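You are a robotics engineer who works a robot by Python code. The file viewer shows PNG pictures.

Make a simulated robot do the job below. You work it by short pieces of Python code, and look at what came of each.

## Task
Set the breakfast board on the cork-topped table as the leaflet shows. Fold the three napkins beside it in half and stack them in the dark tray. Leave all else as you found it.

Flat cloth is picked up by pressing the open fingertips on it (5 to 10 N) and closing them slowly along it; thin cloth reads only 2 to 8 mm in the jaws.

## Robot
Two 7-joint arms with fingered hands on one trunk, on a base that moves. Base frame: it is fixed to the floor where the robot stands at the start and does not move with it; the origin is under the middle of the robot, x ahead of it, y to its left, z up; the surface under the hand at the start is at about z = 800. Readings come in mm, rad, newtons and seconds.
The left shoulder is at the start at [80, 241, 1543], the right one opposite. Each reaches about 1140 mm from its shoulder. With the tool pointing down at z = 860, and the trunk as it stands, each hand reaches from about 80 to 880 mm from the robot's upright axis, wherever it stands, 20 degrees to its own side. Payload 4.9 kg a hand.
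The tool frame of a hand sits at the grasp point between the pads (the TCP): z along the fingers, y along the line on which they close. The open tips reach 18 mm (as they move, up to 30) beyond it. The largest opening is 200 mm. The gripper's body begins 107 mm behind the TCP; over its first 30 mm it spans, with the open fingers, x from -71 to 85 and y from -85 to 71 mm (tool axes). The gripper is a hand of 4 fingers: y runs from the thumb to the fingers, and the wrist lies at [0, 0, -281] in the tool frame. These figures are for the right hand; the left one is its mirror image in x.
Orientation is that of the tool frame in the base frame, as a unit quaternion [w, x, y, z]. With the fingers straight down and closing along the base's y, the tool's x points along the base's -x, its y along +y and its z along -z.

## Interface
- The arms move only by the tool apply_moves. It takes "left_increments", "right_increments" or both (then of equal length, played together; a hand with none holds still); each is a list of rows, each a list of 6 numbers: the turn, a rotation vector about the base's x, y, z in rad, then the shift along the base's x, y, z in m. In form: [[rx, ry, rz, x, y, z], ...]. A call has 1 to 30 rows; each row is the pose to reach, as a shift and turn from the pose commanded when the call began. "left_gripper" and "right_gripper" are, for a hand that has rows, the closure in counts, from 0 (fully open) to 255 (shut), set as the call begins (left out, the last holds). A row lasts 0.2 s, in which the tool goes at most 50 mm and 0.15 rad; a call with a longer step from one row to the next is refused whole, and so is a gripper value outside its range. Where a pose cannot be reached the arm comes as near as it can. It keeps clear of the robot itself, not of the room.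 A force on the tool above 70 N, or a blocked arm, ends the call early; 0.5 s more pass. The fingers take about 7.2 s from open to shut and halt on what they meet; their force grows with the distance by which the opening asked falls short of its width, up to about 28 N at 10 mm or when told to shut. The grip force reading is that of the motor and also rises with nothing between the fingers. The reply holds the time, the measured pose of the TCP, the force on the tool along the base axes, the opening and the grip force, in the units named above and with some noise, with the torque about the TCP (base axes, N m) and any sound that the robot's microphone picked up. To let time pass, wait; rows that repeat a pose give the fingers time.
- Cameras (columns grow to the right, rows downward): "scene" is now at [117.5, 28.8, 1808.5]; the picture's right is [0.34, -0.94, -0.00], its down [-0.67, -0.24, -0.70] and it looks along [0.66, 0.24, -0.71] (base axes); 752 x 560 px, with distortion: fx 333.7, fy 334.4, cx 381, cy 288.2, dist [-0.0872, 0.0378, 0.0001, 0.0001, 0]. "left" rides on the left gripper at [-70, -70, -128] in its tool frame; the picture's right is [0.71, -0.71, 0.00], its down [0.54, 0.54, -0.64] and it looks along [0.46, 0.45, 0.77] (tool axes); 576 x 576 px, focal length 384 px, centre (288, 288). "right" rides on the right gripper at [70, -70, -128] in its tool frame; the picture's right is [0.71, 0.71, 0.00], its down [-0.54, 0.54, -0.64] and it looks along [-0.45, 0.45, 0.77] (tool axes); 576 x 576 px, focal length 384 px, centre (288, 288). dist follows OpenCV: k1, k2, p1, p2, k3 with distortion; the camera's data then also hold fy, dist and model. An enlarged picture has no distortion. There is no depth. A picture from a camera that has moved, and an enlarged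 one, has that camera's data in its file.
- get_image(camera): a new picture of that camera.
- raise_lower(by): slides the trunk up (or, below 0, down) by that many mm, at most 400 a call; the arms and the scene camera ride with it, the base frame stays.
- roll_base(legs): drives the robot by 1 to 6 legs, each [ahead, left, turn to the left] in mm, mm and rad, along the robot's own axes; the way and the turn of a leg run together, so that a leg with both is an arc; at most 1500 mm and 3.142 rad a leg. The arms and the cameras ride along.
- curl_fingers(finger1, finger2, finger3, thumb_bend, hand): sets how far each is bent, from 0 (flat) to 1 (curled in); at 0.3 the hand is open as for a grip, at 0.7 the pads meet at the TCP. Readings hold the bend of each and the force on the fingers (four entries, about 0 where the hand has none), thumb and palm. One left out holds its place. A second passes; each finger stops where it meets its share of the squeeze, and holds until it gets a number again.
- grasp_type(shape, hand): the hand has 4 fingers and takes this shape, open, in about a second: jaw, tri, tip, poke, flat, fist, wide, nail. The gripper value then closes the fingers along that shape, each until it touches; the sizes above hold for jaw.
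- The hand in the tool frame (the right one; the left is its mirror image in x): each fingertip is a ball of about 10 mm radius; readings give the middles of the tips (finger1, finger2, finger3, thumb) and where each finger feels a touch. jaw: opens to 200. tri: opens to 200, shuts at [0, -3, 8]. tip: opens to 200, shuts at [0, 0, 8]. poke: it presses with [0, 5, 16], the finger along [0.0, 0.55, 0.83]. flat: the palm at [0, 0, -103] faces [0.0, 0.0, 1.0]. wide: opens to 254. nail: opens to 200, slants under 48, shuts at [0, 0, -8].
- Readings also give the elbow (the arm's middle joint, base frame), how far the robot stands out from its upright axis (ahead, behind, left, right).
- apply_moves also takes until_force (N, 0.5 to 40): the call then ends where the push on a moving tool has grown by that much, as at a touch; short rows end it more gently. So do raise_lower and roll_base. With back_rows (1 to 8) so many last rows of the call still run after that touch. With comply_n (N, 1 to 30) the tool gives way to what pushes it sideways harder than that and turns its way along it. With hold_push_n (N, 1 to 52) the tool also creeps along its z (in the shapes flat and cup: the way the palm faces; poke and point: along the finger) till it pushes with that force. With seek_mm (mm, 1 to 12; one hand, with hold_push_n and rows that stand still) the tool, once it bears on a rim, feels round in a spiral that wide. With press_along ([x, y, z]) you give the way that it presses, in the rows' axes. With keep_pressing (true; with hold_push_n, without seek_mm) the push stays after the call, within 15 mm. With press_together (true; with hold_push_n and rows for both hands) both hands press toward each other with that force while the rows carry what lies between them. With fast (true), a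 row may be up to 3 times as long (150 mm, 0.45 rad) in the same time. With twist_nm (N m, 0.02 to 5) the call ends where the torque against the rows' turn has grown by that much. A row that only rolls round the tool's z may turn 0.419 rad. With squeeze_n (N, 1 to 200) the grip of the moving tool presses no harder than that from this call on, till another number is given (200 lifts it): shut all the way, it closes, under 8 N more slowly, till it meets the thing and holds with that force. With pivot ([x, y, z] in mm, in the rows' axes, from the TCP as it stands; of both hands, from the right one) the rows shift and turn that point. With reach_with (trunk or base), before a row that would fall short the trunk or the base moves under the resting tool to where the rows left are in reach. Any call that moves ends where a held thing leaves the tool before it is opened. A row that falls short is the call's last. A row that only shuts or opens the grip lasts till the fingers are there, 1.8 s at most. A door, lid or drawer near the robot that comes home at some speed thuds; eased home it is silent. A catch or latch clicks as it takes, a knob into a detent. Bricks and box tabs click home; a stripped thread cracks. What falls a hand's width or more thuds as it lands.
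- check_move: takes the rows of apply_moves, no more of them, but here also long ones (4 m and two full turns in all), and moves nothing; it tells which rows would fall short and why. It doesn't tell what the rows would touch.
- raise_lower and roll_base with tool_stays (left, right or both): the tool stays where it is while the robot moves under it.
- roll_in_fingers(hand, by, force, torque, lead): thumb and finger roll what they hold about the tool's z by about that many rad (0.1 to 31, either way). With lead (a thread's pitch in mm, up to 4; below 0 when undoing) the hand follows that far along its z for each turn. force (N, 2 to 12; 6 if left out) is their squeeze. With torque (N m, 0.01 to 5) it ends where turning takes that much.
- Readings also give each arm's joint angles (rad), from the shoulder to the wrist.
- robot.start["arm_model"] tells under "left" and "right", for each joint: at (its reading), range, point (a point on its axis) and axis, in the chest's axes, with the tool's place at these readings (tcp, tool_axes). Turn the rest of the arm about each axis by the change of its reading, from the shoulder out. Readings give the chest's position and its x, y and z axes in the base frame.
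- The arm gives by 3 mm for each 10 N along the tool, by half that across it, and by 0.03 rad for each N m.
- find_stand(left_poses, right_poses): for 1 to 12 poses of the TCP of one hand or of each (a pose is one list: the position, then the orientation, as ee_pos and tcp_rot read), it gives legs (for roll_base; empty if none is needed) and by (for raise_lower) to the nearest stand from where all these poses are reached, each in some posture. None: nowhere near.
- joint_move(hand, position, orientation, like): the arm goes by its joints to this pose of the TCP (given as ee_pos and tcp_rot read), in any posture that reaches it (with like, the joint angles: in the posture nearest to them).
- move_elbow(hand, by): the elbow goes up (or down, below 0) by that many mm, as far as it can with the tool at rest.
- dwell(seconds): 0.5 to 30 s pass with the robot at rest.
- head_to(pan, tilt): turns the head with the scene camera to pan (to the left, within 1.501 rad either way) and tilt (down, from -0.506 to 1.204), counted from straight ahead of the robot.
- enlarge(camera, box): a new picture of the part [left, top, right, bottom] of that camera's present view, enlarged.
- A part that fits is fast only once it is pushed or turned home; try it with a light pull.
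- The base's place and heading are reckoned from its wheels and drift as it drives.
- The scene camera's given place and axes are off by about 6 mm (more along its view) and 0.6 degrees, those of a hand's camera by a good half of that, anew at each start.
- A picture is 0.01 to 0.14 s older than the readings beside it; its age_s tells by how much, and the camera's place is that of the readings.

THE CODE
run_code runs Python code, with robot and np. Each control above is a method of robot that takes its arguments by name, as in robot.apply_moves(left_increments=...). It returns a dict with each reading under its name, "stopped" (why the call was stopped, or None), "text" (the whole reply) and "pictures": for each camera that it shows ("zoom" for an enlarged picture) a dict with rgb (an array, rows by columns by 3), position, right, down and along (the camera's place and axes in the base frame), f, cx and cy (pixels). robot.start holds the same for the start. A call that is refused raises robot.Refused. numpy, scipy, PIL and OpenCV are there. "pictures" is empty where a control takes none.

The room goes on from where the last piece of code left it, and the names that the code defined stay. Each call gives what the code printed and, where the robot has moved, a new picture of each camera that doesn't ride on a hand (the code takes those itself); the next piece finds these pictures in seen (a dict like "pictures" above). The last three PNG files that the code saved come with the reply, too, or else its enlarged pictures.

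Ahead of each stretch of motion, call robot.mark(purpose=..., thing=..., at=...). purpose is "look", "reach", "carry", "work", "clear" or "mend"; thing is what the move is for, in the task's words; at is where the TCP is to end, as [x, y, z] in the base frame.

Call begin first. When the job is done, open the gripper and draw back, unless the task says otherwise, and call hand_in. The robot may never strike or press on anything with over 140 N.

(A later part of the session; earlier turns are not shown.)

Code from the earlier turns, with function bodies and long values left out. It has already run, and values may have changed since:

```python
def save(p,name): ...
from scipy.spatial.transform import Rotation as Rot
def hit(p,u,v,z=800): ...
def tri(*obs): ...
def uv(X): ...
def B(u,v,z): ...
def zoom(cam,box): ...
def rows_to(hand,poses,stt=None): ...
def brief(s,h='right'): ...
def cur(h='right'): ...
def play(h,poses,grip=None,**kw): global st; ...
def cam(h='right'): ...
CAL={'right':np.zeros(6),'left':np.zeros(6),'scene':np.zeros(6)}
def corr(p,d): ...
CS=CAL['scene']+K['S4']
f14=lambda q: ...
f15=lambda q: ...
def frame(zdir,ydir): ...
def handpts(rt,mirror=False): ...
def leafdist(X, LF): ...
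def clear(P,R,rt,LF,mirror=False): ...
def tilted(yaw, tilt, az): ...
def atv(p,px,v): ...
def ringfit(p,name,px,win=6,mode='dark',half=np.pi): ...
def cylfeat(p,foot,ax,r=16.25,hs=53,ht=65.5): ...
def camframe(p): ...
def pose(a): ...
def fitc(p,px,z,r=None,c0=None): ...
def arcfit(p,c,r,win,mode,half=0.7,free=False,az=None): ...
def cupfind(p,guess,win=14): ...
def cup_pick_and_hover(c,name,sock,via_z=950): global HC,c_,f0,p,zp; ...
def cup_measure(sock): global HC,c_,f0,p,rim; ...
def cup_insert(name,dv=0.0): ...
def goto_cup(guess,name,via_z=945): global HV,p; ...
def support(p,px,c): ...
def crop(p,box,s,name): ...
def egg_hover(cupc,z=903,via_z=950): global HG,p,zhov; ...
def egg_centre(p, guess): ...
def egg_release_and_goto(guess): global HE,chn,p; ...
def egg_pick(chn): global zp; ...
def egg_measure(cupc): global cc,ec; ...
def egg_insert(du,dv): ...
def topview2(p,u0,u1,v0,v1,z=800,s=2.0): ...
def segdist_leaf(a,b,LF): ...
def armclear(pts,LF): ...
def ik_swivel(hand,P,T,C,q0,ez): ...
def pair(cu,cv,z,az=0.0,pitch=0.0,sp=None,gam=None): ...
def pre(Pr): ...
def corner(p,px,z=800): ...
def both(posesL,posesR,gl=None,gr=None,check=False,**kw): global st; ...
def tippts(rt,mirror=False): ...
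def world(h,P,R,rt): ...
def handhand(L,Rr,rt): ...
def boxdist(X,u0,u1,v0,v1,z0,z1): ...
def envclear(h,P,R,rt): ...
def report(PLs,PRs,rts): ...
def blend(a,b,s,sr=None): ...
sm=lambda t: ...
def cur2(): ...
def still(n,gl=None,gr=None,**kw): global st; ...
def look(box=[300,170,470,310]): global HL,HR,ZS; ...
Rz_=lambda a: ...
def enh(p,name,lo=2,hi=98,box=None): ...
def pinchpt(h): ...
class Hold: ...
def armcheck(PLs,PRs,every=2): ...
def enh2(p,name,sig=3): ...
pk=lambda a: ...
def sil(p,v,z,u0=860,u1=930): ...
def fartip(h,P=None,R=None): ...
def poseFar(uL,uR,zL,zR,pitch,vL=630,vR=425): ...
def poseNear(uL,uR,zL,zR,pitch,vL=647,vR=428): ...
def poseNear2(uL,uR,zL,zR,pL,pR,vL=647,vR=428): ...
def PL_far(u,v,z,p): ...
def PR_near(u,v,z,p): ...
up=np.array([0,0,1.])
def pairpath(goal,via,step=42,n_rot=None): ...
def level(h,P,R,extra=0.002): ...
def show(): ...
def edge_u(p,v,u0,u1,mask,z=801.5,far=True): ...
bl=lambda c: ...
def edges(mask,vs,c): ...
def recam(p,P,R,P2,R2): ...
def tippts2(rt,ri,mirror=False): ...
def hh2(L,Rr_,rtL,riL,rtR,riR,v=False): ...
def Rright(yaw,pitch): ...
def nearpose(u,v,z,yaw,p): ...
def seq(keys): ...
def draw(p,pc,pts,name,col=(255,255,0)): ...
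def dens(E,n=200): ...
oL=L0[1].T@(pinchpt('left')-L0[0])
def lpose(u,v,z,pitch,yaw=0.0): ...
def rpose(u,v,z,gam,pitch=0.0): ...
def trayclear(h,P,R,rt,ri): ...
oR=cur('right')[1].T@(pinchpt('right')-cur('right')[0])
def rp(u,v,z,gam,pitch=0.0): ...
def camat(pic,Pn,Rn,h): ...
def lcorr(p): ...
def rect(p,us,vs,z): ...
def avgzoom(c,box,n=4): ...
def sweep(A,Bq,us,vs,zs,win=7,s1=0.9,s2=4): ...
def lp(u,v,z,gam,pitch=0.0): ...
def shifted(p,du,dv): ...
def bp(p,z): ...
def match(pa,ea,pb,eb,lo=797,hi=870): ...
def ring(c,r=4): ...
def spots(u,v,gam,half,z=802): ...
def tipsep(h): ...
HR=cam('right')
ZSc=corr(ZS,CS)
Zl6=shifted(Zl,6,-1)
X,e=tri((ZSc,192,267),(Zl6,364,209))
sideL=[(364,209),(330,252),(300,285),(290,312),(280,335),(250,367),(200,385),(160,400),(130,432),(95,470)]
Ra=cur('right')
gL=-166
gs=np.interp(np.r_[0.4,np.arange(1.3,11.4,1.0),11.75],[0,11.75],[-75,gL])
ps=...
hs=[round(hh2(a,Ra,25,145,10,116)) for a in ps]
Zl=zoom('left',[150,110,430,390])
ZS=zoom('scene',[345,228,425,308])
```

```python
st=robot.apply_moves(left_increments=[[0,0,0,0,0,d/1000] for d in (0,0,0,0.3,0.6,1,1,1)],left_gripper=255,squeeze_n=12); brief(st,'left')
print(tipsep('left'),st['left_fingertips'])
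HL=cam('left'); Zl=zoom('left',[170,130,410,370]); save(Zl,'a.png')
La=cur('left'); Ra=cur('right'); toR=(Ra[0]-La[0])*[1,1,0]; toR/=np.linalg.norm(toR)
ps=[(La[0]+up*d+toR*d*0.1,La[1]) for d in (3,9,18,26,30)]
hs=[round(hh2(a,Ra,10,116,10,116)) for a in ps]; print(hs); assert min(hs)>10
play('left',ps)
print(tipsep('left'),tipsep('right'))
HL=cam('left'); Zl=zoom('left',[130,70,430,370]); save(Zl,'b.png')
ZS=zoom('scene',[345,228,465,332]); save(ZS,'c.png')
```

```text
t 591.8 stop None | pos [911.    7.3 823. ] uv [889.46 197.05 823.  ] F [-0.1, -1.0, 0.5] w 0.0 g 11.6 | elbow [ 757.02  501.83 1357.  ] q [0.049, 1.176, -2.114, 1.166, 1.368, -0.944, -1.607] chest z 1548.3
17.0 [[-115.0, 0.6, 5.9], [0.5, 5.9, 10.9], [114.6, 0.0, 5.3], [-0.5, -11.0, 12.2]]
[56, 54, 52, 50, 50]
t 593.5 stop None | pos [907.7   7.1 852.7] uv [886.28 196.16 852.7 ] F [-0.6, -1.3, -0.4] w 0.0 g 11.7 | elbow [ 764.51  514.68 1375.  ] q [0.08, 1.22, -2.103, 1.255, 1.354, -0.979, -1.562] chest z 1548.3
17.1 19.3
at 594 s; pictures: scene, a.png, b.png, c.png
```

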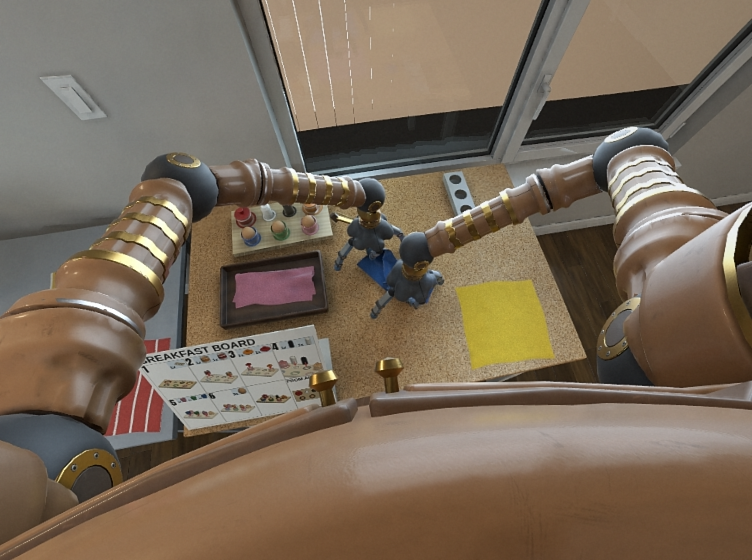

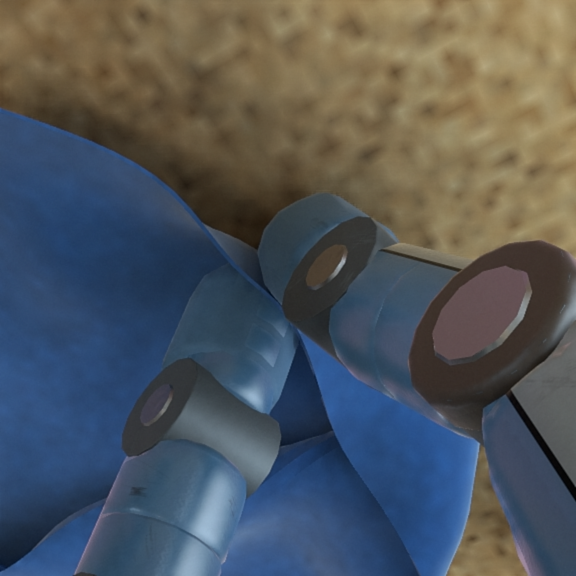

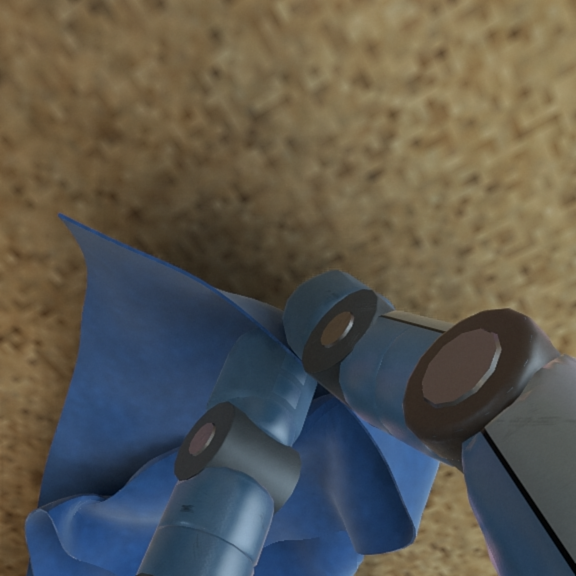

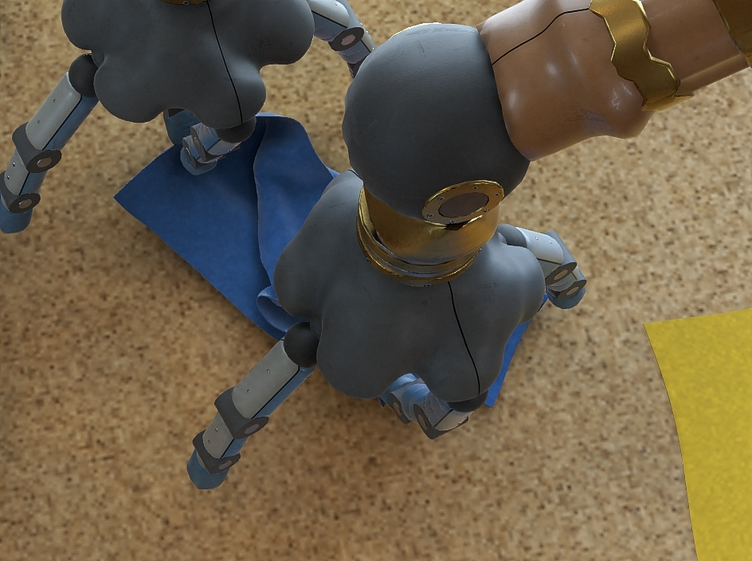

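```python
def setoff():
    global oL,oR
    oL=cur('left')[1].T@(pinchpt('left')-cur('left')[0]); oR=cur('right')[1].T@(pinchpt('right')-cur('right')[0])
setoff(); pl,pr=uv(pinchpt('left')),uv(pinchpt('right')); print(pl,pr,oL,oR)
def Lp(u,v,z,g,pitch=0.0):
    R=lp(0,0,0,g,pitch)[1]; return (B(u,v,z)-R@oL,R)
def Rp(u,v,z,g,pitch=0.0):
    R=rpose(0,0,0,g,pitch)[1]; return (B(u,v,z)-R@oR,R)
def two(u,v,zl,zr,az,sp,gl,gr,pitch=0.0):
    d=np.array([-np.sin(np.radians(az)),np.cos(np.radians(az))])*sp/2
    return Lp(u+d[0],v+d[1],zl,gl,pitch),Rp(u-d[0],v-d[1],zr,gr,pitch)
from scipy.interpolate import PchipInterpolator
def spline(keys,n,ease=True):
    K=np.array(keys,float); t=K[:,0]; f=PchipInterpolator(t,K[:,1:])
    w=np.r_[0.35,0.7,np.ones(n-4),0.7,0.35] if ease else np.ones(n); s=np.cumsum(w)/w.sum()
    return [f(t[0]+x*(t[-1]-t[0])) for x in s]
def steps(P):
    return round(max(np.linalg.norm(a[0]-b[0]) for a,b in zip(P[:-1],P[1:]))),round(max(Rot.from_matrix(b[1]@a[1].T).magnitude() for a,b in zip(P[:-1],P[1:])),3)
m=(pl+pr)/2; az0=np.degrees(np.arctan2(-(pl-pr)[0],(pl-pr)[1])); sp0=np.hypot(*(pl-pr)[:2]); print(m,az0,sp0)
keys=[(0,m[0],m[1],pl[2],pr[2],az0,sp0,-166,17),(0.3,800,150,935,965,-55,183,-122,24),(0.6,795,190,1040,1083,-36,184,-79,36),(0.8,792,290,1066,1111,-17,185,-49,48),(1.0,790,400,1068,1113,-5,186,-30,55)]
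rows=spline(keys,26); PL,PR=map(list,zip(*[two(*r) for r in rows]))
print(steps(PL),steps(PR)); print([round(hh2(a,b,10,116,10,116)) for a,b in zip(PL,PR)])
print([min(round(min(envclear('left',*a,10).values())),round(min(envclear('right',*b,10).values()))) for a,b in zip(PL,PR)])
print(both(PL,PR,check=True)[:200]); armcheck(PL,PR)
```

```text
[888.53 197.   840.54] [721.73 117.52 846.93] [-0.2  -2.45 12.15] [-0.45 -6.45  5.55]
[805.13 157.26 843.73] -64.5210862903073 184.76258841022704
(29, 0.116) (23, 0.048)
[49, 48, 47, 47, 48, 49, 51, 53, 55, 58, 61, 63, 66, 65, 62, 58, 55, 52, 50, 48, 47, 47, 46, 46, 46, 46]
[32, 42, 56, 71, 86, 102, 118, 135, 153, 154, 151, 148, 146, 145, 144, 142, 135, 125, 113, 101, 90, 79, 71, 67, 66, 66]
every row is in reach
left fingertips at the last pose, as now bent (base frame): [[808.0, 228.0, 1073.0], [890.0, 310.0, 1068.0], [962.0, 399.0, 1075.0], [877.0, 321.0, 1068.0]]
right fingertips at t
left [(0, 0.0, 225, 1375), (2, 0.0, 236, 1385), (4, 0.0, 248, 1397), (6, 0.0, 260, 1410), (8, 0.0, 273, 1422), (10, 0.0, 288, 1437), (12, 0.0, 301, 1453), (14, 0.0, 310, 1463), (16, 0.0, 309, 1469), (18, 0.0, 304, 1474), (20, 0.0, 300, 1476), (22, 0.0, 295, 1479), (24, 0.0, 292, 1484), (25, 0.0, 292, 1485)] [ 0.95  1.46 -1.97  2.14  1.26 -1.3   0.73]
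right [(0, 0.0, 232, 1379), (2, 0.0, 246, 1401), (4, 0.0, 263, 1428), (6, 0.0, 283, 1456), (8, 0.0, 304, 1486), (10, 0.0, 327, 1519), (12, 0.0, 347, 1549), (14, 0.0, 361, 1571), (16, 0.0, 363, 1583), (18, 0.0, 355, 1586), (20, 0.0, 342, 1582), (22, 0.0, 331, 1575), (24, 0.0, 323, 1569), (25, 0.0, 322, 1568)] [ 0.33  1.65 -1.99  2.03  1.46 -1.16 -2.4 ]
at 594 s; pictures: scene
```

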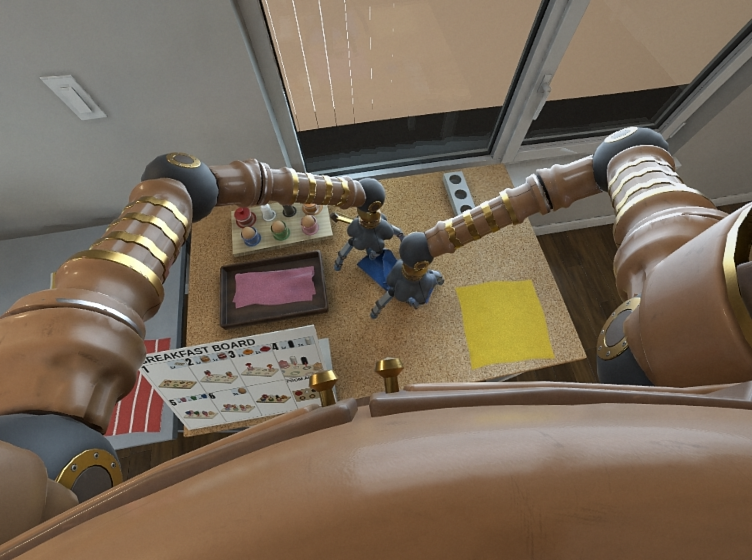

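```python
keys=[(0,m[0],m[1],pl[2],pr[2],az0,sp0,-166,17),(0.38,800,152,935,965,-53,183,-120,25),(0.76,796,185,1035,1078,-30,184,-72,39),(1.0,793,235,1064,1109,-13,185,-44,50)]
rows=spline(keys,21); PL,PR=map(list,zip(*[two(*r) for r in rows]))
print(steps(PL),steps(PR)); hs=[round(hh2(a,b,10,116,10,116)) for a,b in zip(PL,PR)]; assert min(hs)>15
robot.mark(purpose='carry',thing='blue napkin',at=[float(x) for x in PR[-1][0]])
both(PL,PR)
print(tipsep('left'),tipsep('right'))
look([280,180,450,330])
```

```text
(18, 0.117) (18, 0.043)
t 598.9 stop None | pos [ 865.6  146.9 1076.4] uv [ 815.96  324.12 1076.4 ] F [-1.1, -2.7, -0.1] w 0.0 g 12.3 | elbow [ 743.71  717.8  1469.  ] q [0.559, 1.424, -1.911, 2.007, 1.283, -1.337, 0.737] chest z 1547.9
t 598.9 stop None | pos [ 780.3  -23.5 1114.1] uv [ 768.06  139.68 1114.1 ] F [-0.1, 1.1, -1.2] w 8.9 g 11.9 | elbow [ 719.98 -216.67 1607.  ] q [0.684, 1.749, -2.089, 2.248, 1.368, -1.056, -2.435] chest z 1547.9
15.7 19.3
at 600 s; pictures: scene, a.png, b.png, c.png
```

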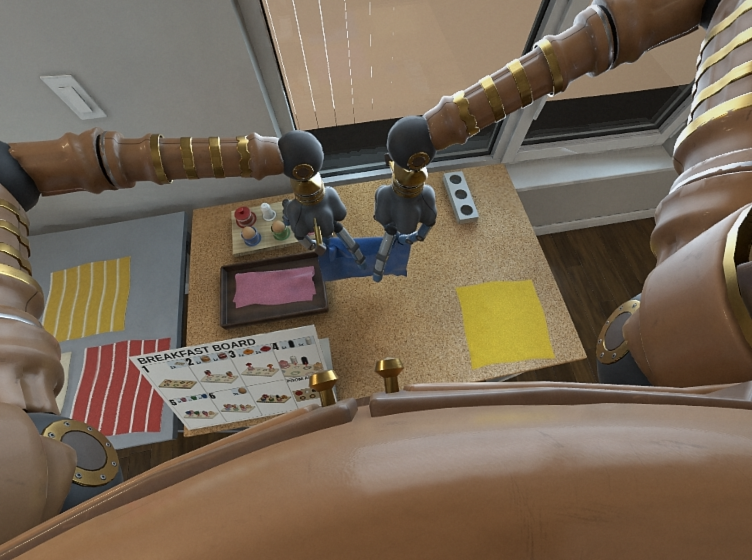

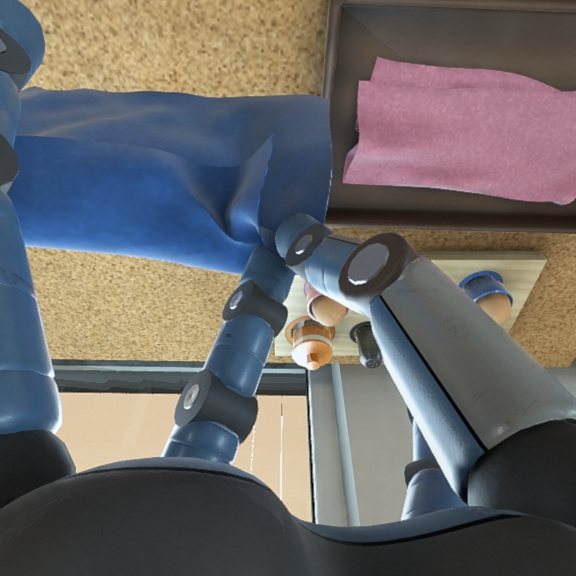

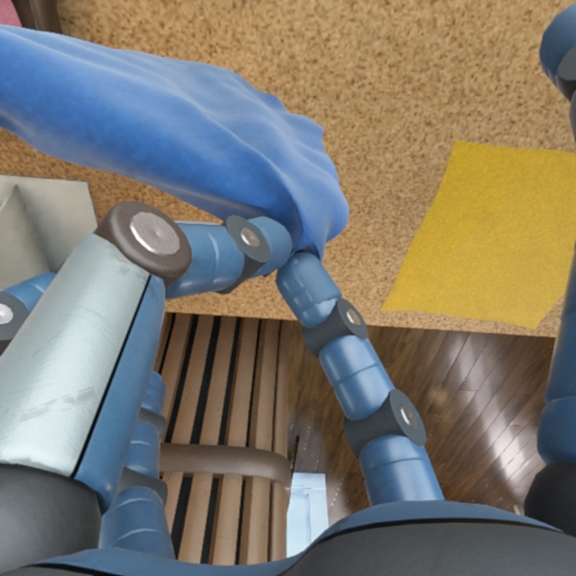

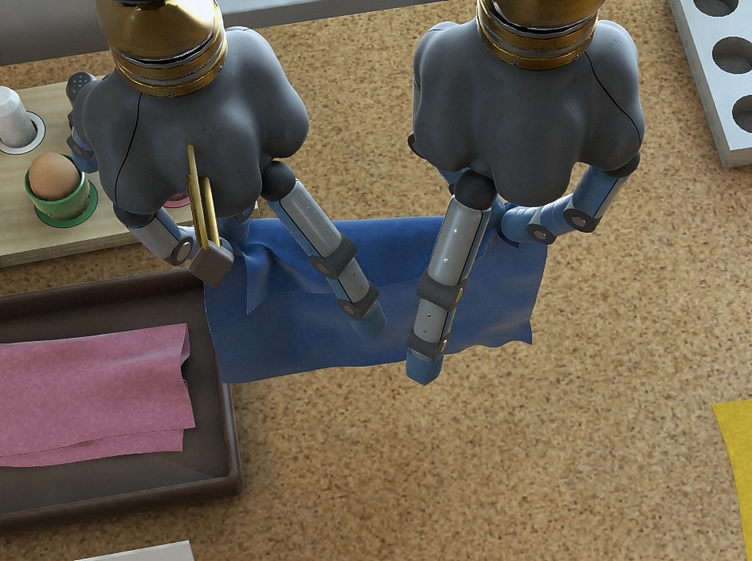

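```python
ZSc=corr(ZS,CS); HRc=corr(HR,CAL['right']); HLc=shifted(HL,5.5,1)
print(uv(hit(HLc,343,182,812)).round(), uv(hit(HLc,378,58,809)).round())
for n,a,p,b in [('bl',(222,383),HLc,(329,97)),('br',(532,343),HRc,(322,127)),('hem corner',(248,313),HLc,(272,135))]:
    X,e=tri((ZSc,*a),(p,*b)); print(n,uv(X).round(),e)
print([uv(hit(ZSc,*a,860)).round().tolist() for a in [(222,383),(300,370),(380,362),(460,350),(500,347),(532,343)]])
print(uv(pinchpt('left')),uv(pinchpt('right')))
Zs=zoom('scene',[315,225,420,290]); save(Zs,'a.png')
```

```text
[901. 389. 812.] [784. 408. 809.]
bl [795. 357. 898.] [0.0, 0.0]
br [771. 115. 920.] [1.7, 1.7]
hem corner [ 778.  318. 1035.] [0.3, 0.3]
[[814.0, 360.0, 860.0], [813.0, 296.0, 860.0], [807.0, 230.0, 860.0], [805.0, 162.0, 860.0], [801.0, 129.0, 860.0], [799.0, 102.0, 860.0]]
[ 815.64  325.53 1064.66] [ 771.89  144.91 1108.58]
at 601 s; pictures: a.png
```

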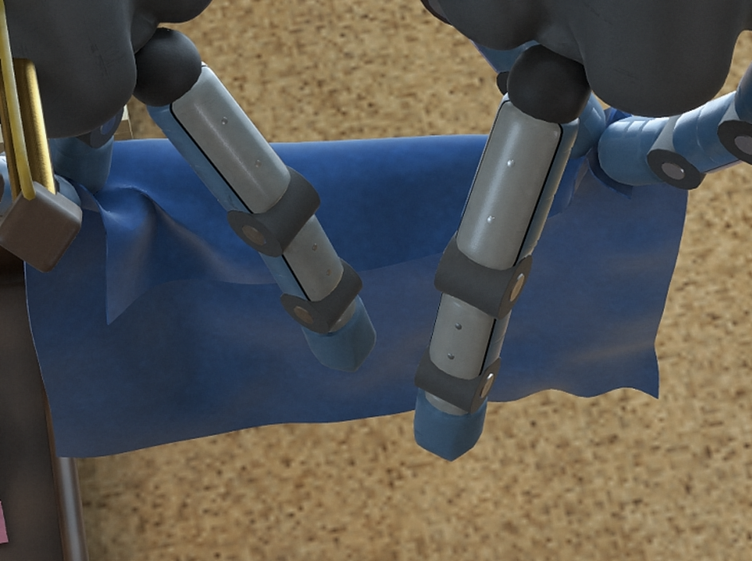

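```python
Zsc=corr(Zs,CS)
edgeR=[(0,27),(40,32),(90,42),(150,55),(200,64),(235,72),(262,92),(280,100),(290,112),(308,117),(322,127)]
match(Zsc,[(60,457),(130,450),(200,436),(270,424),(350,420),(410,412),(500,403),(555,390),(600,395),(635,388),(658,399)],HRc,edgeR,800,960)
Zr=zoom('right',[150,30,380,260]); save(Zr,'a.png')
```

```text
(60, 457) [[811.0, 360.0, 865.0]]
(130, 450) [[809.0, 330.0, 865.0]]
(200, 436) [[807.0, 300.0, 870.0]]
(270, 424) [[805.0, 270.0, 874.0]]
(350, 420) [[801.0, 236.0, 872.0]]
(410, 412) [[799.0, 211.0, 873.0]]
(500, 403) [[790.0, 173.0, 886.0]]
(555, 390) [[784.0, 152.0, 900.0]]
(600, 395) [[776.0, 135.0, 905.0]]
(635, 388) [[773.0, 122.0, 912.0]]
(658, 399) [[768.0, 114.0, 908.0]]
at 601 s; pictures: a.png
```

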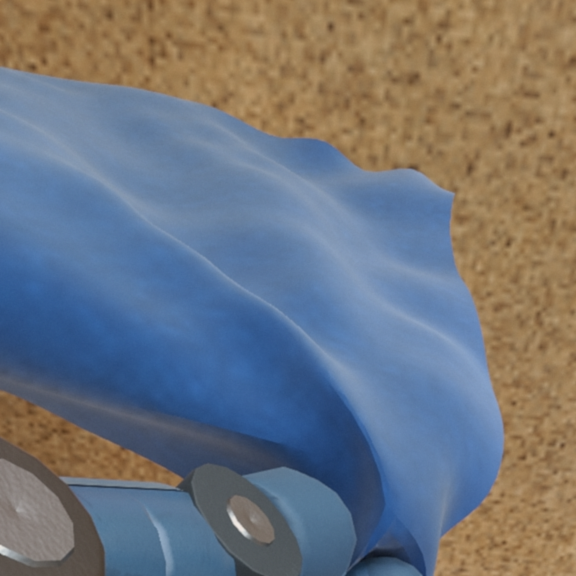

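```python
setoff(); pl,pr=uv(pinchpt('left')),uv(pinchpt('right'))
m=(pl+pr)/2; az0=np.degrees(np.arctan2(-(pl-pr)[0],(pl-pr)[1])); sp0=np.hypot(*(pl-pr)[:2]); print(m,az0,sp0)
keys=[(0,m[0],m[1],pl[2],pr[2],az0,sp0,-44,50),(0.35,788,370,1064,1096,-8,185.5,-34,52),(0.7,782,490,1055,1078,-4,185.5,-28,53),(0.88,783,519,1040,1060,-3,185.5,-27,52),(1.0,787,523,1022,1041,-3,185.5,-26,51)]
rows=spline(keys,14); PL,PR=map(list,zip(*[two(*r) for r in rows]))
keys2=[(0,787,523,1022,1041,-3,185.5,-26,51),(0.25,806,523,995,1014,-3,185.5,-25,47),(0.6,855,523,950,969,-3,185.5,-23,41),(1.0,908,523,903,922,-3,185.5,-22,35)]
rows2=spline(keys2,10); PL2,PR2=map(list,zip(*[two(*r) for r in rows2]))
print(steps(PL),steps(PR),steps(PL2)); print([round(hh2(a,b,10,116,10,116)) for a,b in zip(PL+PL2,PR+PR2)])
print([(round(min(envclear('left',*a,10).values())),round(min(envclear('right',*b,10).values()))) for a,b in zip(PL+PL2,PR+PR2)])
print(both(PL+PL2,PR+PR2,check=True)[:60]); armcheck(PL+PL2,PR+PR2)
```

```text
[ 793.77  235.22 1086.62] -13.617159793919093 185.83600936820372
(33, 0.044) (32, 0.011) (25, 0.014)
[45, 44, 43, 42, 40, 39, 38, 37, 36, 34, 32, 31, 31, 31, 30, 28, 25, 23, 21, 19, 16, 14, 12, 11]
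[(153, 139), (148, 119), (129, 93), (113, 70), (101, 55), (96, 49), (95, 46), (94, 43), (94, 40), (94, 37), (94, 35), (97, 35), (101, 37), (103, 40), (104, 44), (102, 54), (102, 72), (108, 96), (121, 123), (124, 106), (104, 87), (84, 70), (71, 58), (64, 53)]
every row is in reach
left fingertips at the last pose, as n
left [(0, 0.0, 298, 1468), (2, 0.0, 293, 1474), (4, 0.0, 289, 1483), (6, 0.0, 283, 1494), (8, 0.0, 276, 1502), (10, 0.0, 266, 1503), (12, 0.0, 252, 1492), (14, 0.0, 246, 1485), (16, 0.0, 238, 1469), (18, 0.0, 233, 1446), (20, 0.0, 229, 1424), (22, 0.0, 225, 1406), (23, 0.0, 225, 1403)] [ 0.93  1.29 -2.09  1.56  1.25 -1.07  0.39]
right [(0, 0.0, 369, 1601), (2, 0.0, 340, 1586), (4, 0.0, 313, 1570), (6, 0.0, 293, 1553), (8, 0.0, 283, 1538), (10, 0.0, 271, 1523), (12, 0.0, 255, 1509), (14, 0.0, 249, 1503), (16, 0.0, 240, 1487), (18, 0.0, 239, 1463), (20, 0.0, 246, 1440), (22, 0.0, 257, 1421), (23, 0.0, 259, 1417)] [-0.04  1.32 -2.04  1.22  1.47 -1.05 -2.4 ]
at 601 s; pictures: scene
```

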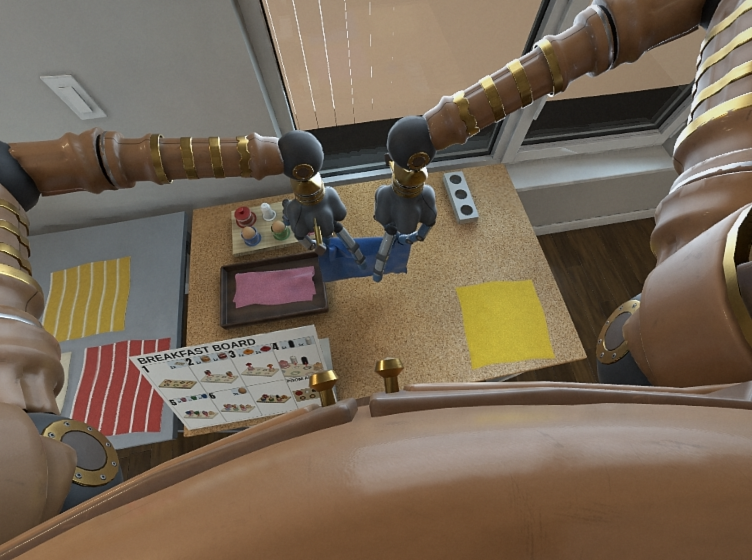

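```python
robot.mark(purpose='carry',thing='blue napkin',at=[float(x) for x in PR[-1][0]])
both(PL,PR)
print(tipsep('left'),tipsep('right'))
look([195,215,345,335])
```

```text
t 604.5 stop None | pos [ 902.6  435.4 1033.4] uv [ 792.01  613.99 1033.4 ] F [-0.7, -0.6, -0.1] w 0.0 g 12.1 | elbow [ 556.32  910.98 1488.  ] q [1.168, 1.482, -2.087, 2.098, 1.204, -1.182, 0.571] chest z 1547.5
t 604.5 stop None | pos [ 849.6  254.2 1047.2] uv [ 777.94  425.72 1047.2 ] F [0.2, 1.8, 0.0] w 8.9 g 12.3 | elbow [ 799.97   50.88 1509.  ] q [0.051, 1.525, -2.023, 1.761, 1.424, -1.14, -2.279] chest z 1547.5
16.9 19.3
at 606 s; pictures: scene, a.png, b.png, c.png
```

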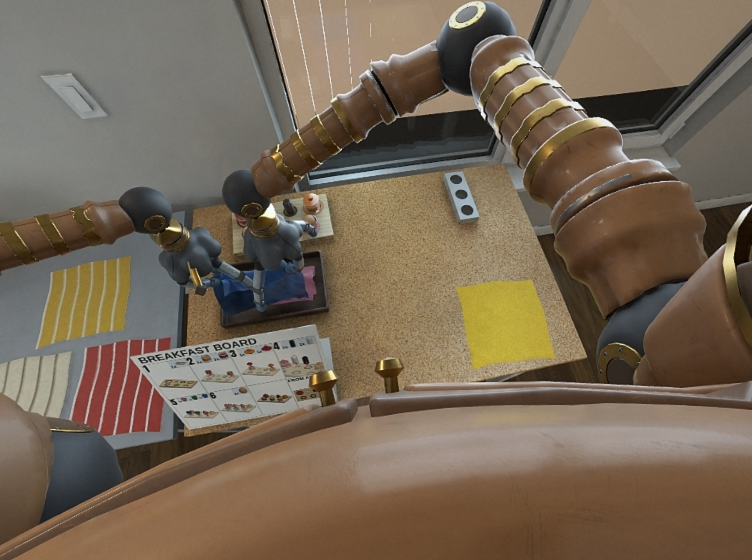

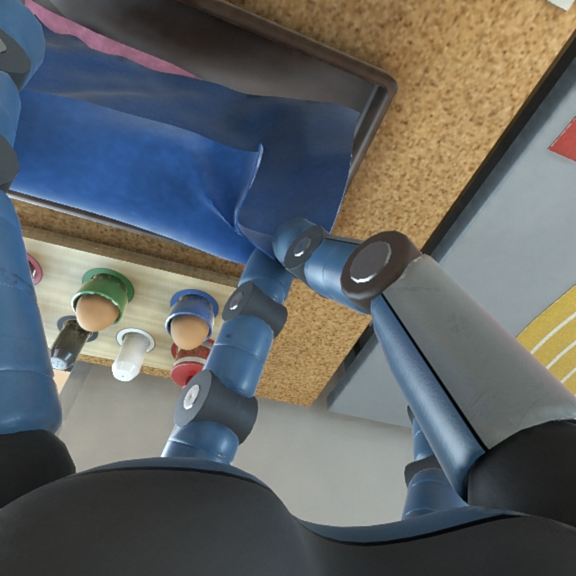

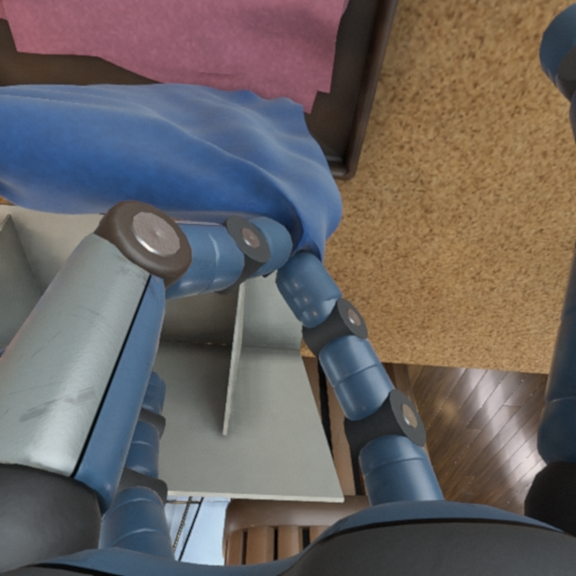

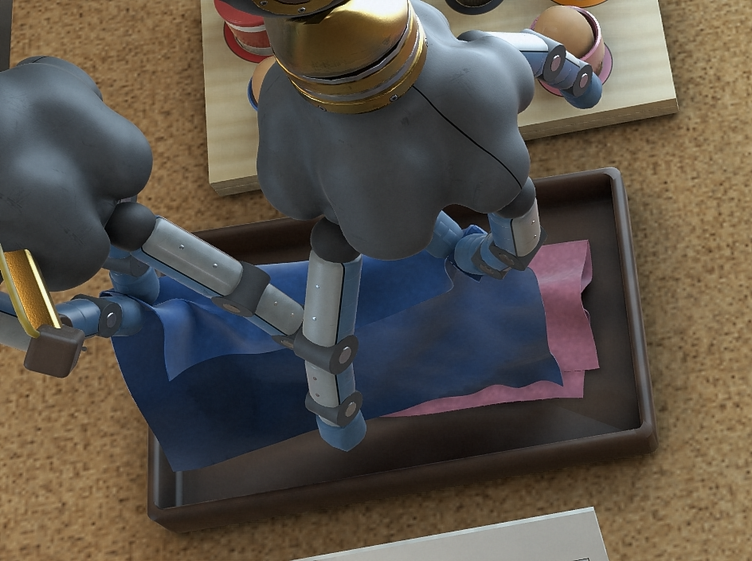

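```python
ZSc=corr(ZS,CS); HRc=corr(HR,CAL['right']); HLc=shifted(HL,5,2)
for n,a,p,b in [('bl',(176,472),HLc,(362,112)),('br',(563,385),HRc,(303,108)),('hem corner',(170,381),HLc,(261,145))]:
    X,e=tri((ZSc,*a),(p,*b)); print(n,uv(X).round(),e)
edgeR=[(0,86),(50,84),(100,86),(150,84),(200,85),(225,91),(245,90),(270,99),(285,98),(303,108)]
match(ZSc,[(240,457),(300,435),(400,410),(450,398),(490,386),(530,385),(563,385)],HRc,edgeR,790,900)
print([uv(hit(ZSc,*a,z)).round().tolist() for a in [(176,472),(240,457)] for z in (815,825,835)])
```

```text
bl [767. 668. 843.] [0.7, 0.7]
br [787. 416. 825.] [0.4, 0.4]
hem corner [ 748.  592. 1025.] [4.3, 4.3]
(240, 457) [[781.0, 635.0, 819.0]]
(300, 435) [[786.0, 593.0, 825.0]]
(400, 410) [[793.0, 528.0, 821.0]]
(450, 398) [[794.0, 494.0, 822.0]]
(490, 386) [[796.0, 465.0, 826.0]]
(530, 385) [[792.0, 439.0, 824.0]]
(563, 385) [[788.0, 418.0, 823.0], [787.0, 416.0, 825.0]]
[[780.0, 679.0, 815.0], [776.0, 675.0, 825.0], [771.0, 671.0, 835.0], [782.0, 637.0, 815.0], [778.0, 633.0, 825.0], [774.0, 629.0, 835.0]]
at 606 s; pictures: none, as the robot has not moved
```

```python
keys2=[(0,787,523,1022,1041,-3,185.5,-26,51),(0.13,787,506,1016,1035,-6.5,185.5,-26,48),(0.32,802,503,996,1015,-7,185.5,-23,45),(0.66,853,503,950,969,-7,185.5,-17,39),(1.0,907,503,903,922,-6,185.5,-12,35)]
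rows2=spline(keys2,13); PL2,PR2=map(list,zip(*[two(*r) for r in rows2]))
hs=[round(hh2(a,b,10,116,10,116)) for a,b in zip(PL2,PR2)]; es=[(round(min(envclear('left',*a,10).values())),round(min(envclear('right',*b,10).values()))) for a,b in zip(PL2,PR2)]
print(steps(PL2),hs,es); assert min(hs)>12 and min(map(min,es))>20
robot.mark(purpose='work',thing='blue napkin',at=[float(x) for x in PR2[-1][0]])
both(PL2,PR2)
print(tipsep('left'),tipsep('right'))
look([205,225,345,335])
```

```text
(20, 0.03) [33, 36, 36, 37, 37, 37, 37, 37, 37, 37, 36, 36, 35] [(105, 39), (106, 39), (103, 44), (104, 57), (107, 73), (114, 92), (125, 113), (131, 127), (114, 112), (97, 97), (80, 82), (68, 71), (62, 67)]
t 609.5 stop None | pos [1021.8  389.1  915.1] uv [918.24 593.56 915.1 ] F [-0.3, -1.6, 0.5] w 0.0 g 12.3 | elbow [ 631.87  829.95 1394.  ] q [0.923, 1.258, -2.053, 1.576, 1.218, -1.108, 0.597] chest z 1549.1
t 609.5 stop None | pos [957.  211.3 926.9] uv [891.93 406.15 926.9 ] F [0.3, 0.9, -0.1] w 8.9 g 11.8 | elbow [ 783.15   62.63 1424.  ] q [0.023, 1.332, -2.065, 1.314, 1.44, -1.037, -2.363] chest z 1549.1
15.3 19.3
at 611 s; pictures: scene, a.png, b.png, c.png
```

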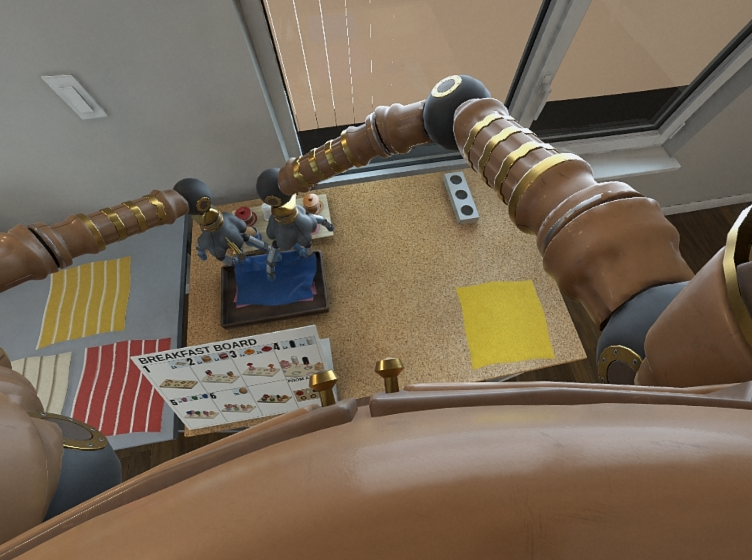

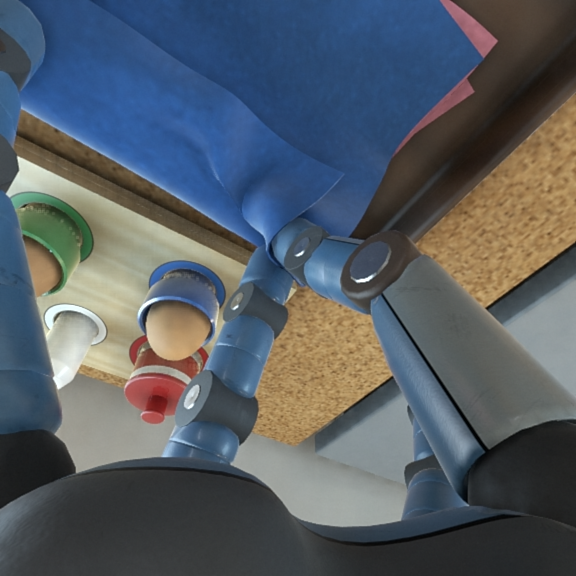

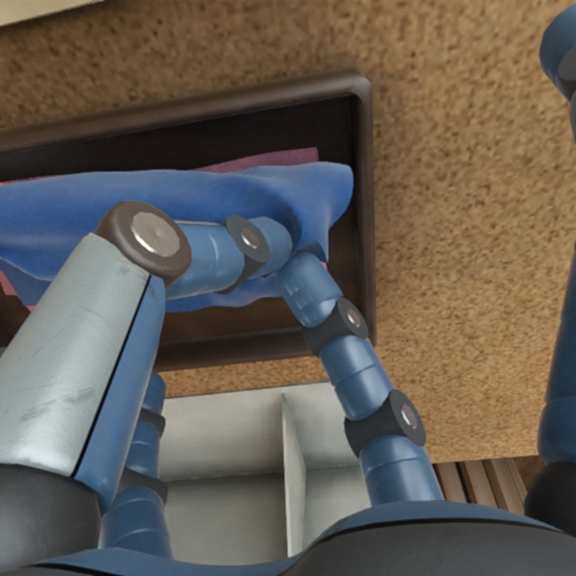

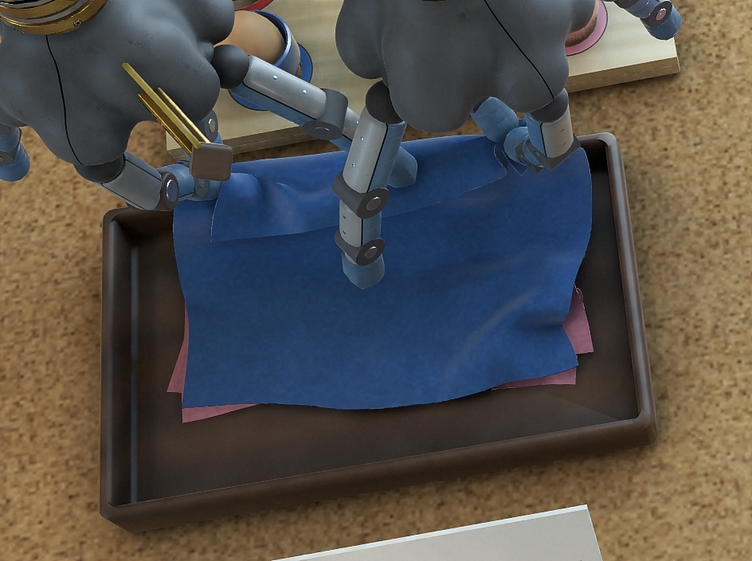

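```python
ZSc=corr(ZS,CS); print([uv(hit(ZSc,*a,812)).round().tolist() for a in [(182,407),(280,404),(370,409),(480,392),(578,365)]])
setoff(); pl,pr=uv(pinchpt('left')),uv(pinchpt('right')); print(pl,pr)
keys=[(0,*pl,-12,*pr,35),(0.33,902,609,895,-12,874,426,905,42),(0.68,873,625,882,-12,838,442,881,51),(1.0,849,635,868,-12,811,451,860,58)]
rows=spline(keys,8); PL=[Lp(*r[:4]) for r in rows]; PR=[Rp(*r[4:]) for r in rows]
hs=[round(hh2(a,b,10,116,10,116)) for a,b in zip(PL,PR)]; es=[(round(min(envclear('left',*a,10).values())),round(min(envclear('right',*b,10).values()))) for a,b in zip(PL,PR)]
print([round(np.linalg.norm(r[:3]-r[4:7])) for r in rows],hs,es,trayclear('right',*PR[-1],10,116)); assert min(hs)>12 and min(map(min,es))>12
assert both(PL,PR,check=True).startswith('every')
robot.mark(purpose='work',thing='blue napkin',at=[float(x) for x in PR[-1][0]])
both(PL,PR)
print(tipsep('left'),tipsep('right'))
look([205,235,335,335])
```

```text
[[814.0, 649.0, 812.0], [804.0, 589.0, 812.0], [790.0, 534.0, 812.0], [788.0, 466.0, 812.0], [794.0, 403.0, 812.0]]
[919.57 594.37 904.2 ] [896.94 410.25 921.35]
[186, 186, 185, 186, 186, 187, 188, 188] [38, 36, 31, 26, 20, 16, 13, 12] [(63, 63), (61, 56), (60, 49), (62, 49), (67, 55), (59, 43), (53, 36), (50, 32)] [27.0, 32.6, 20.1, 172.2]
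Traceback (most recent call last):
  File "code314", line 6, in <module>
    print([round(np.linalg.norm(r[:3]-r[4:7])) for r in rows],hs,es,trayclear('right',*PR[-1],10,116)); assert min(hs)>12 and min(map(min,es))>12
                                                                                                               ^^^^^^^^^^^^^^^^^^^^^^^^^^^^^^^^^^
AssertionError
at 611 s; pictures: none, as the robot has not moved
```

```python
for gl in (-40,-30,-20,-12,0,10,20):
    print(gl,hh2(Lp(849,635,868,gl),Rp(811,451,860,58),10,116,10,116,True),round(hh2(Lp(866,637,832,gl),Rp(816,452,832,58),10,116,10,116)),round(hh2(Lp(866,637,832,gl),Rp(816,452,832,58),28,145,28,145)),trayclear('left',*Lp(866,637,832,gl),10,116),trayclear('left',*Lp(866,637,832,gl),28,145))
```

```text
-40 (np.float64(48.8), array([-112.,    0.,   -9.]), array([-102.,    0.,  -36.])) 50 40 [33.5, 21.8, 170.5, 21.6] [22.2, 33.3, 149.6, 13.7]
-30 (np.float64(38.4), array([-105.,    0.,  -30.]), array([ -0., -56., -52.])) 34 25 [50.0, 36.5, 158.6, 26.5] [40.0, 29.3, 135.0, 18.7]
-20 (np.float64(22.1), array([-108.,    0.,  -24.]), array([ -0., -56., -52.])) 21 2 [68.5, 40.2, 149.8, 30.2] [61.6, 26.3, 124.2, 24.6]
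-12 (np.float64(12.3), array([-108.,    0.,  -24.]), array([ -0., -56., -52.])) 15 -16 [73.0, 39.0, 145.2, 33.2] [61.6, 24.8, 118.5, 29.7]
0 (np.float64(9.5), array([-108.,    0.,  -24.]), array([ -0., -56., -52.])) 18 -5 [72.3, 38.2, 142.4, 37.2] [60.7, 23.8, 115.1, 37.2]
10 (np.float64(19.4), array([-108.,    0.,  -24.]), array([ -0., -56., -52.])) 30 13 [73.1, 38.5, 144.0, 34.3] [61.6, 24.2, 117.1, 31.3]
20 (np.float64(21.4), array([ -70.,  -70., -128.]), array([  -0.,  -48., -150.])) 20 20 [75.1, 25.6, 149.1, 30.9] [64.0, 22.9, 123.4, 25.3]
at 611 s; pictures: none, as the robot has not moved
```

```python
keys=[(0,*pl,-12,*pr,35),(0.33,902,609,895,-19,874,426,905,43),(0.68,873,625,882,-27,838,442,881,52),(1.0,849,635,868,-33,811,451,860,58)]
rows=spline(keys,8); PL=[Lp(*r[:4]) for r in rows]; PR=[Rp(*r[4:]) for r in rows]
hs=[round(hh2(a,b,10,116,10,116)) for a,b in zip(PL,PR)]; es=[(round(min(envclear('left',*a,10).values())),round(min(envclear('right',*b,10).values()))) for a,b in zip(PL,PR)]
print(hs,es); assert min(hs)>12 and min(map(min,es))>12
assert both(PL,PR,check=True).startswith('every')
robot.mark(purpose='work',thing='blue napkin',at=[float(x) for x in PR[-1][0]])
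both(PL,PR)
print(tipsep('left'),tipsep('right'))
look([205,235,335,335])
```

```text
[37, 38, 40, 40, 40, 42, 43, 44] [(63, 63), (61, 55), (61, 47), (63, 46), (65, 54), (56, 43), (50, 36), (47, 32)]
t 616.3 stop None | pos [960.7 444.3 878.9] uv [846.98 634.81 878.9 ] F [0.0, -1.7, -0.3] w 0.0 g 12.0 | elbow [ 592.03  863.38 1398.  ] q [1.04, 1.281, -2.208, 1.684, 1.133, -1.011, 0.298] chest z 1549.3
t 616.3 stop None | pos [884.  266.6 865.4] uv [809.   445.02 865.4 ] F [1.3, -0.2, 0.4] w 8.9 g 12.9 | elbow [ 765.32  107.91 1390.  ] q [-0.087, 1.255, -2.129, 1.326, 1.347, -0.972, -2.567] chest z 1549.3
16.0 19.3
at 618 s; pictures: scene, a.png, b.png, c.png
```

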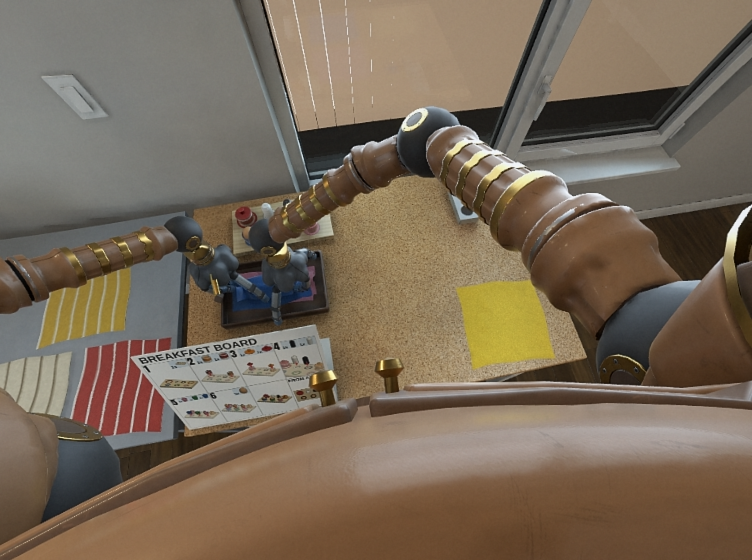

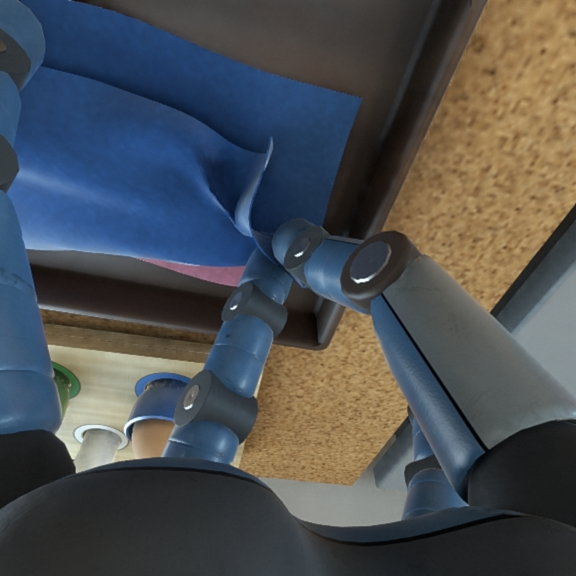

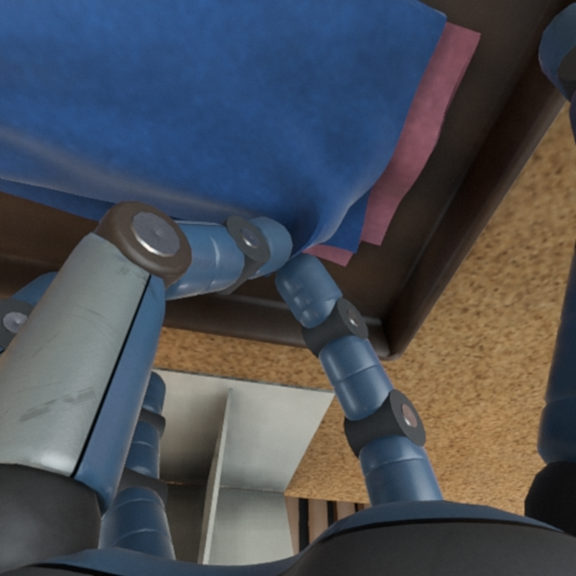

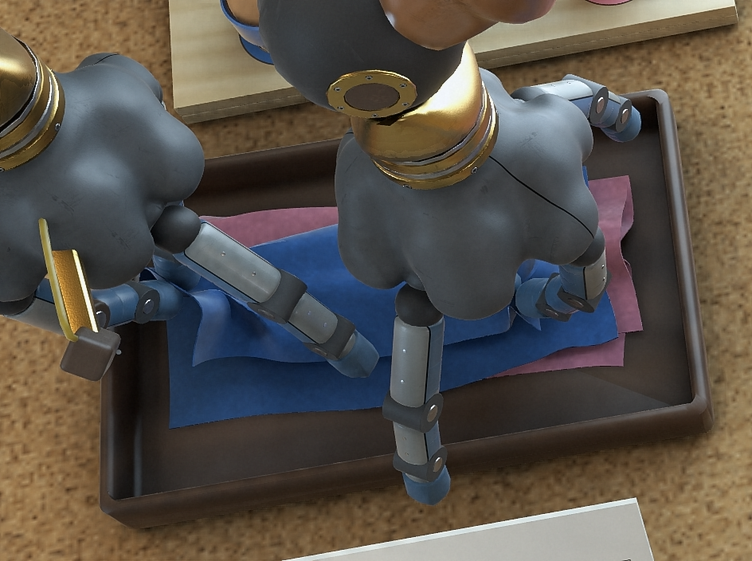

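```python
ZSc=corr(ZS,CS); HRc=corr(HR,CAL['right']); HLc=shifted(HL,5.5,1)
print('bottom edge',[uv(hit(ZSc,*a,811)).round().tolist() for a in [(171,428),(260,414),(360,408),(460,388),(540,358),(618,340)]], uv(hit(HLc,362,97,809)).round())
X,e=tri((ZSc,195,366),(HLc,271,138)); print('hem corner',uv(X).round(),e)
match(ZSc,[(215,359),(250,358),(300,362)],HLc,[(265,154),(240,148),(200,120),(150,98),(100,81),(45,68)],800,900)
print('hem',[[uv(hit(ZSc,*a,z)).round().tolist() for z in (825,845)] for a in [(215,359),(250,358),(300,362),(450,343),(505,327)]])
print('fold',[uv(hit(ZSc,*a,835)).round().tolist() for a in [(255,248),(335,226)]],[uv(hit(HLc,*a,840)).round().tolist() for a in [(30,250),(140,258),(240,266)]],uv(hit(HRc,445,17,825)).round())
print(uv(pinchpt('left')),uv(pinchpt('right')))
Zl=zoom('left',[150,70,390,310]); save(Zl,'a.png'); Zs=zoom('scene',[225,272,315,317]); save(Zs,'b.png')
```

```text
bottom edge [[794.0, 660.0, 811.0], [793.0, 611.0, 811.0], [785.0, 555.0, 811.0], [786.0, 499.0, 811.0], [796.0, 453.0, 811.0], [798.0, 408.0, 811.0]] [795. 660. 809.]
hem corner [798. 619. 880.] [1.1, 1.1]
(215, 359) []
(250, 358) [[801.0, 595.0, 869.0], [801.0, 594.0, 870.0], [800.0, 594.0, 871.0], [797.0, 592.0, 877.0], [795.0, 590.0, 882.0], [795.0, 590.0, 883.0], [792.0, 588.0, 888.0], [792.0, 588.0, 889.0], [792.0, 587.0, 890.0], [790.0, 586.0, 894.0], [789.0, 586.0, 895.0], [789.0, 585.0, 895.0]]
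(300, 362) [[820.0, 587.0, 812.0], [819.0, 586.0, 814.0], [807.0, 577.0, 841.0], [804.0, 575.0, 847.0], [802.0, 574.0, 853.0]]
hem [[[825.0, 630.0, 825.0], [815.0, 622.0, 845.0]], [[821.0, 610.0, 825.0], [812.0, 603.0, 845.0]], [[813.0, 583.0, 825.0], [804.0, 576.0, 845.0]], [[808.0, 499.0, 825.0], [799.0, 494.0, 845.0]], [[812.0, 468.0, 825.0], [803.0, 464.0, 845.0]]]
fold [[885.0, 601.0, 835.0], [890.0, 556.0, 835.0]] [[896.0, 508.0, 840.0], [889.0, 564.0, 840.0], [883.0, 617.0, 840.0]] [902. 413. 825.]
[847.41 634.68 867.85] [812.07 450.69 859.83]
at 621 s; pictures: a.png, b.png
```

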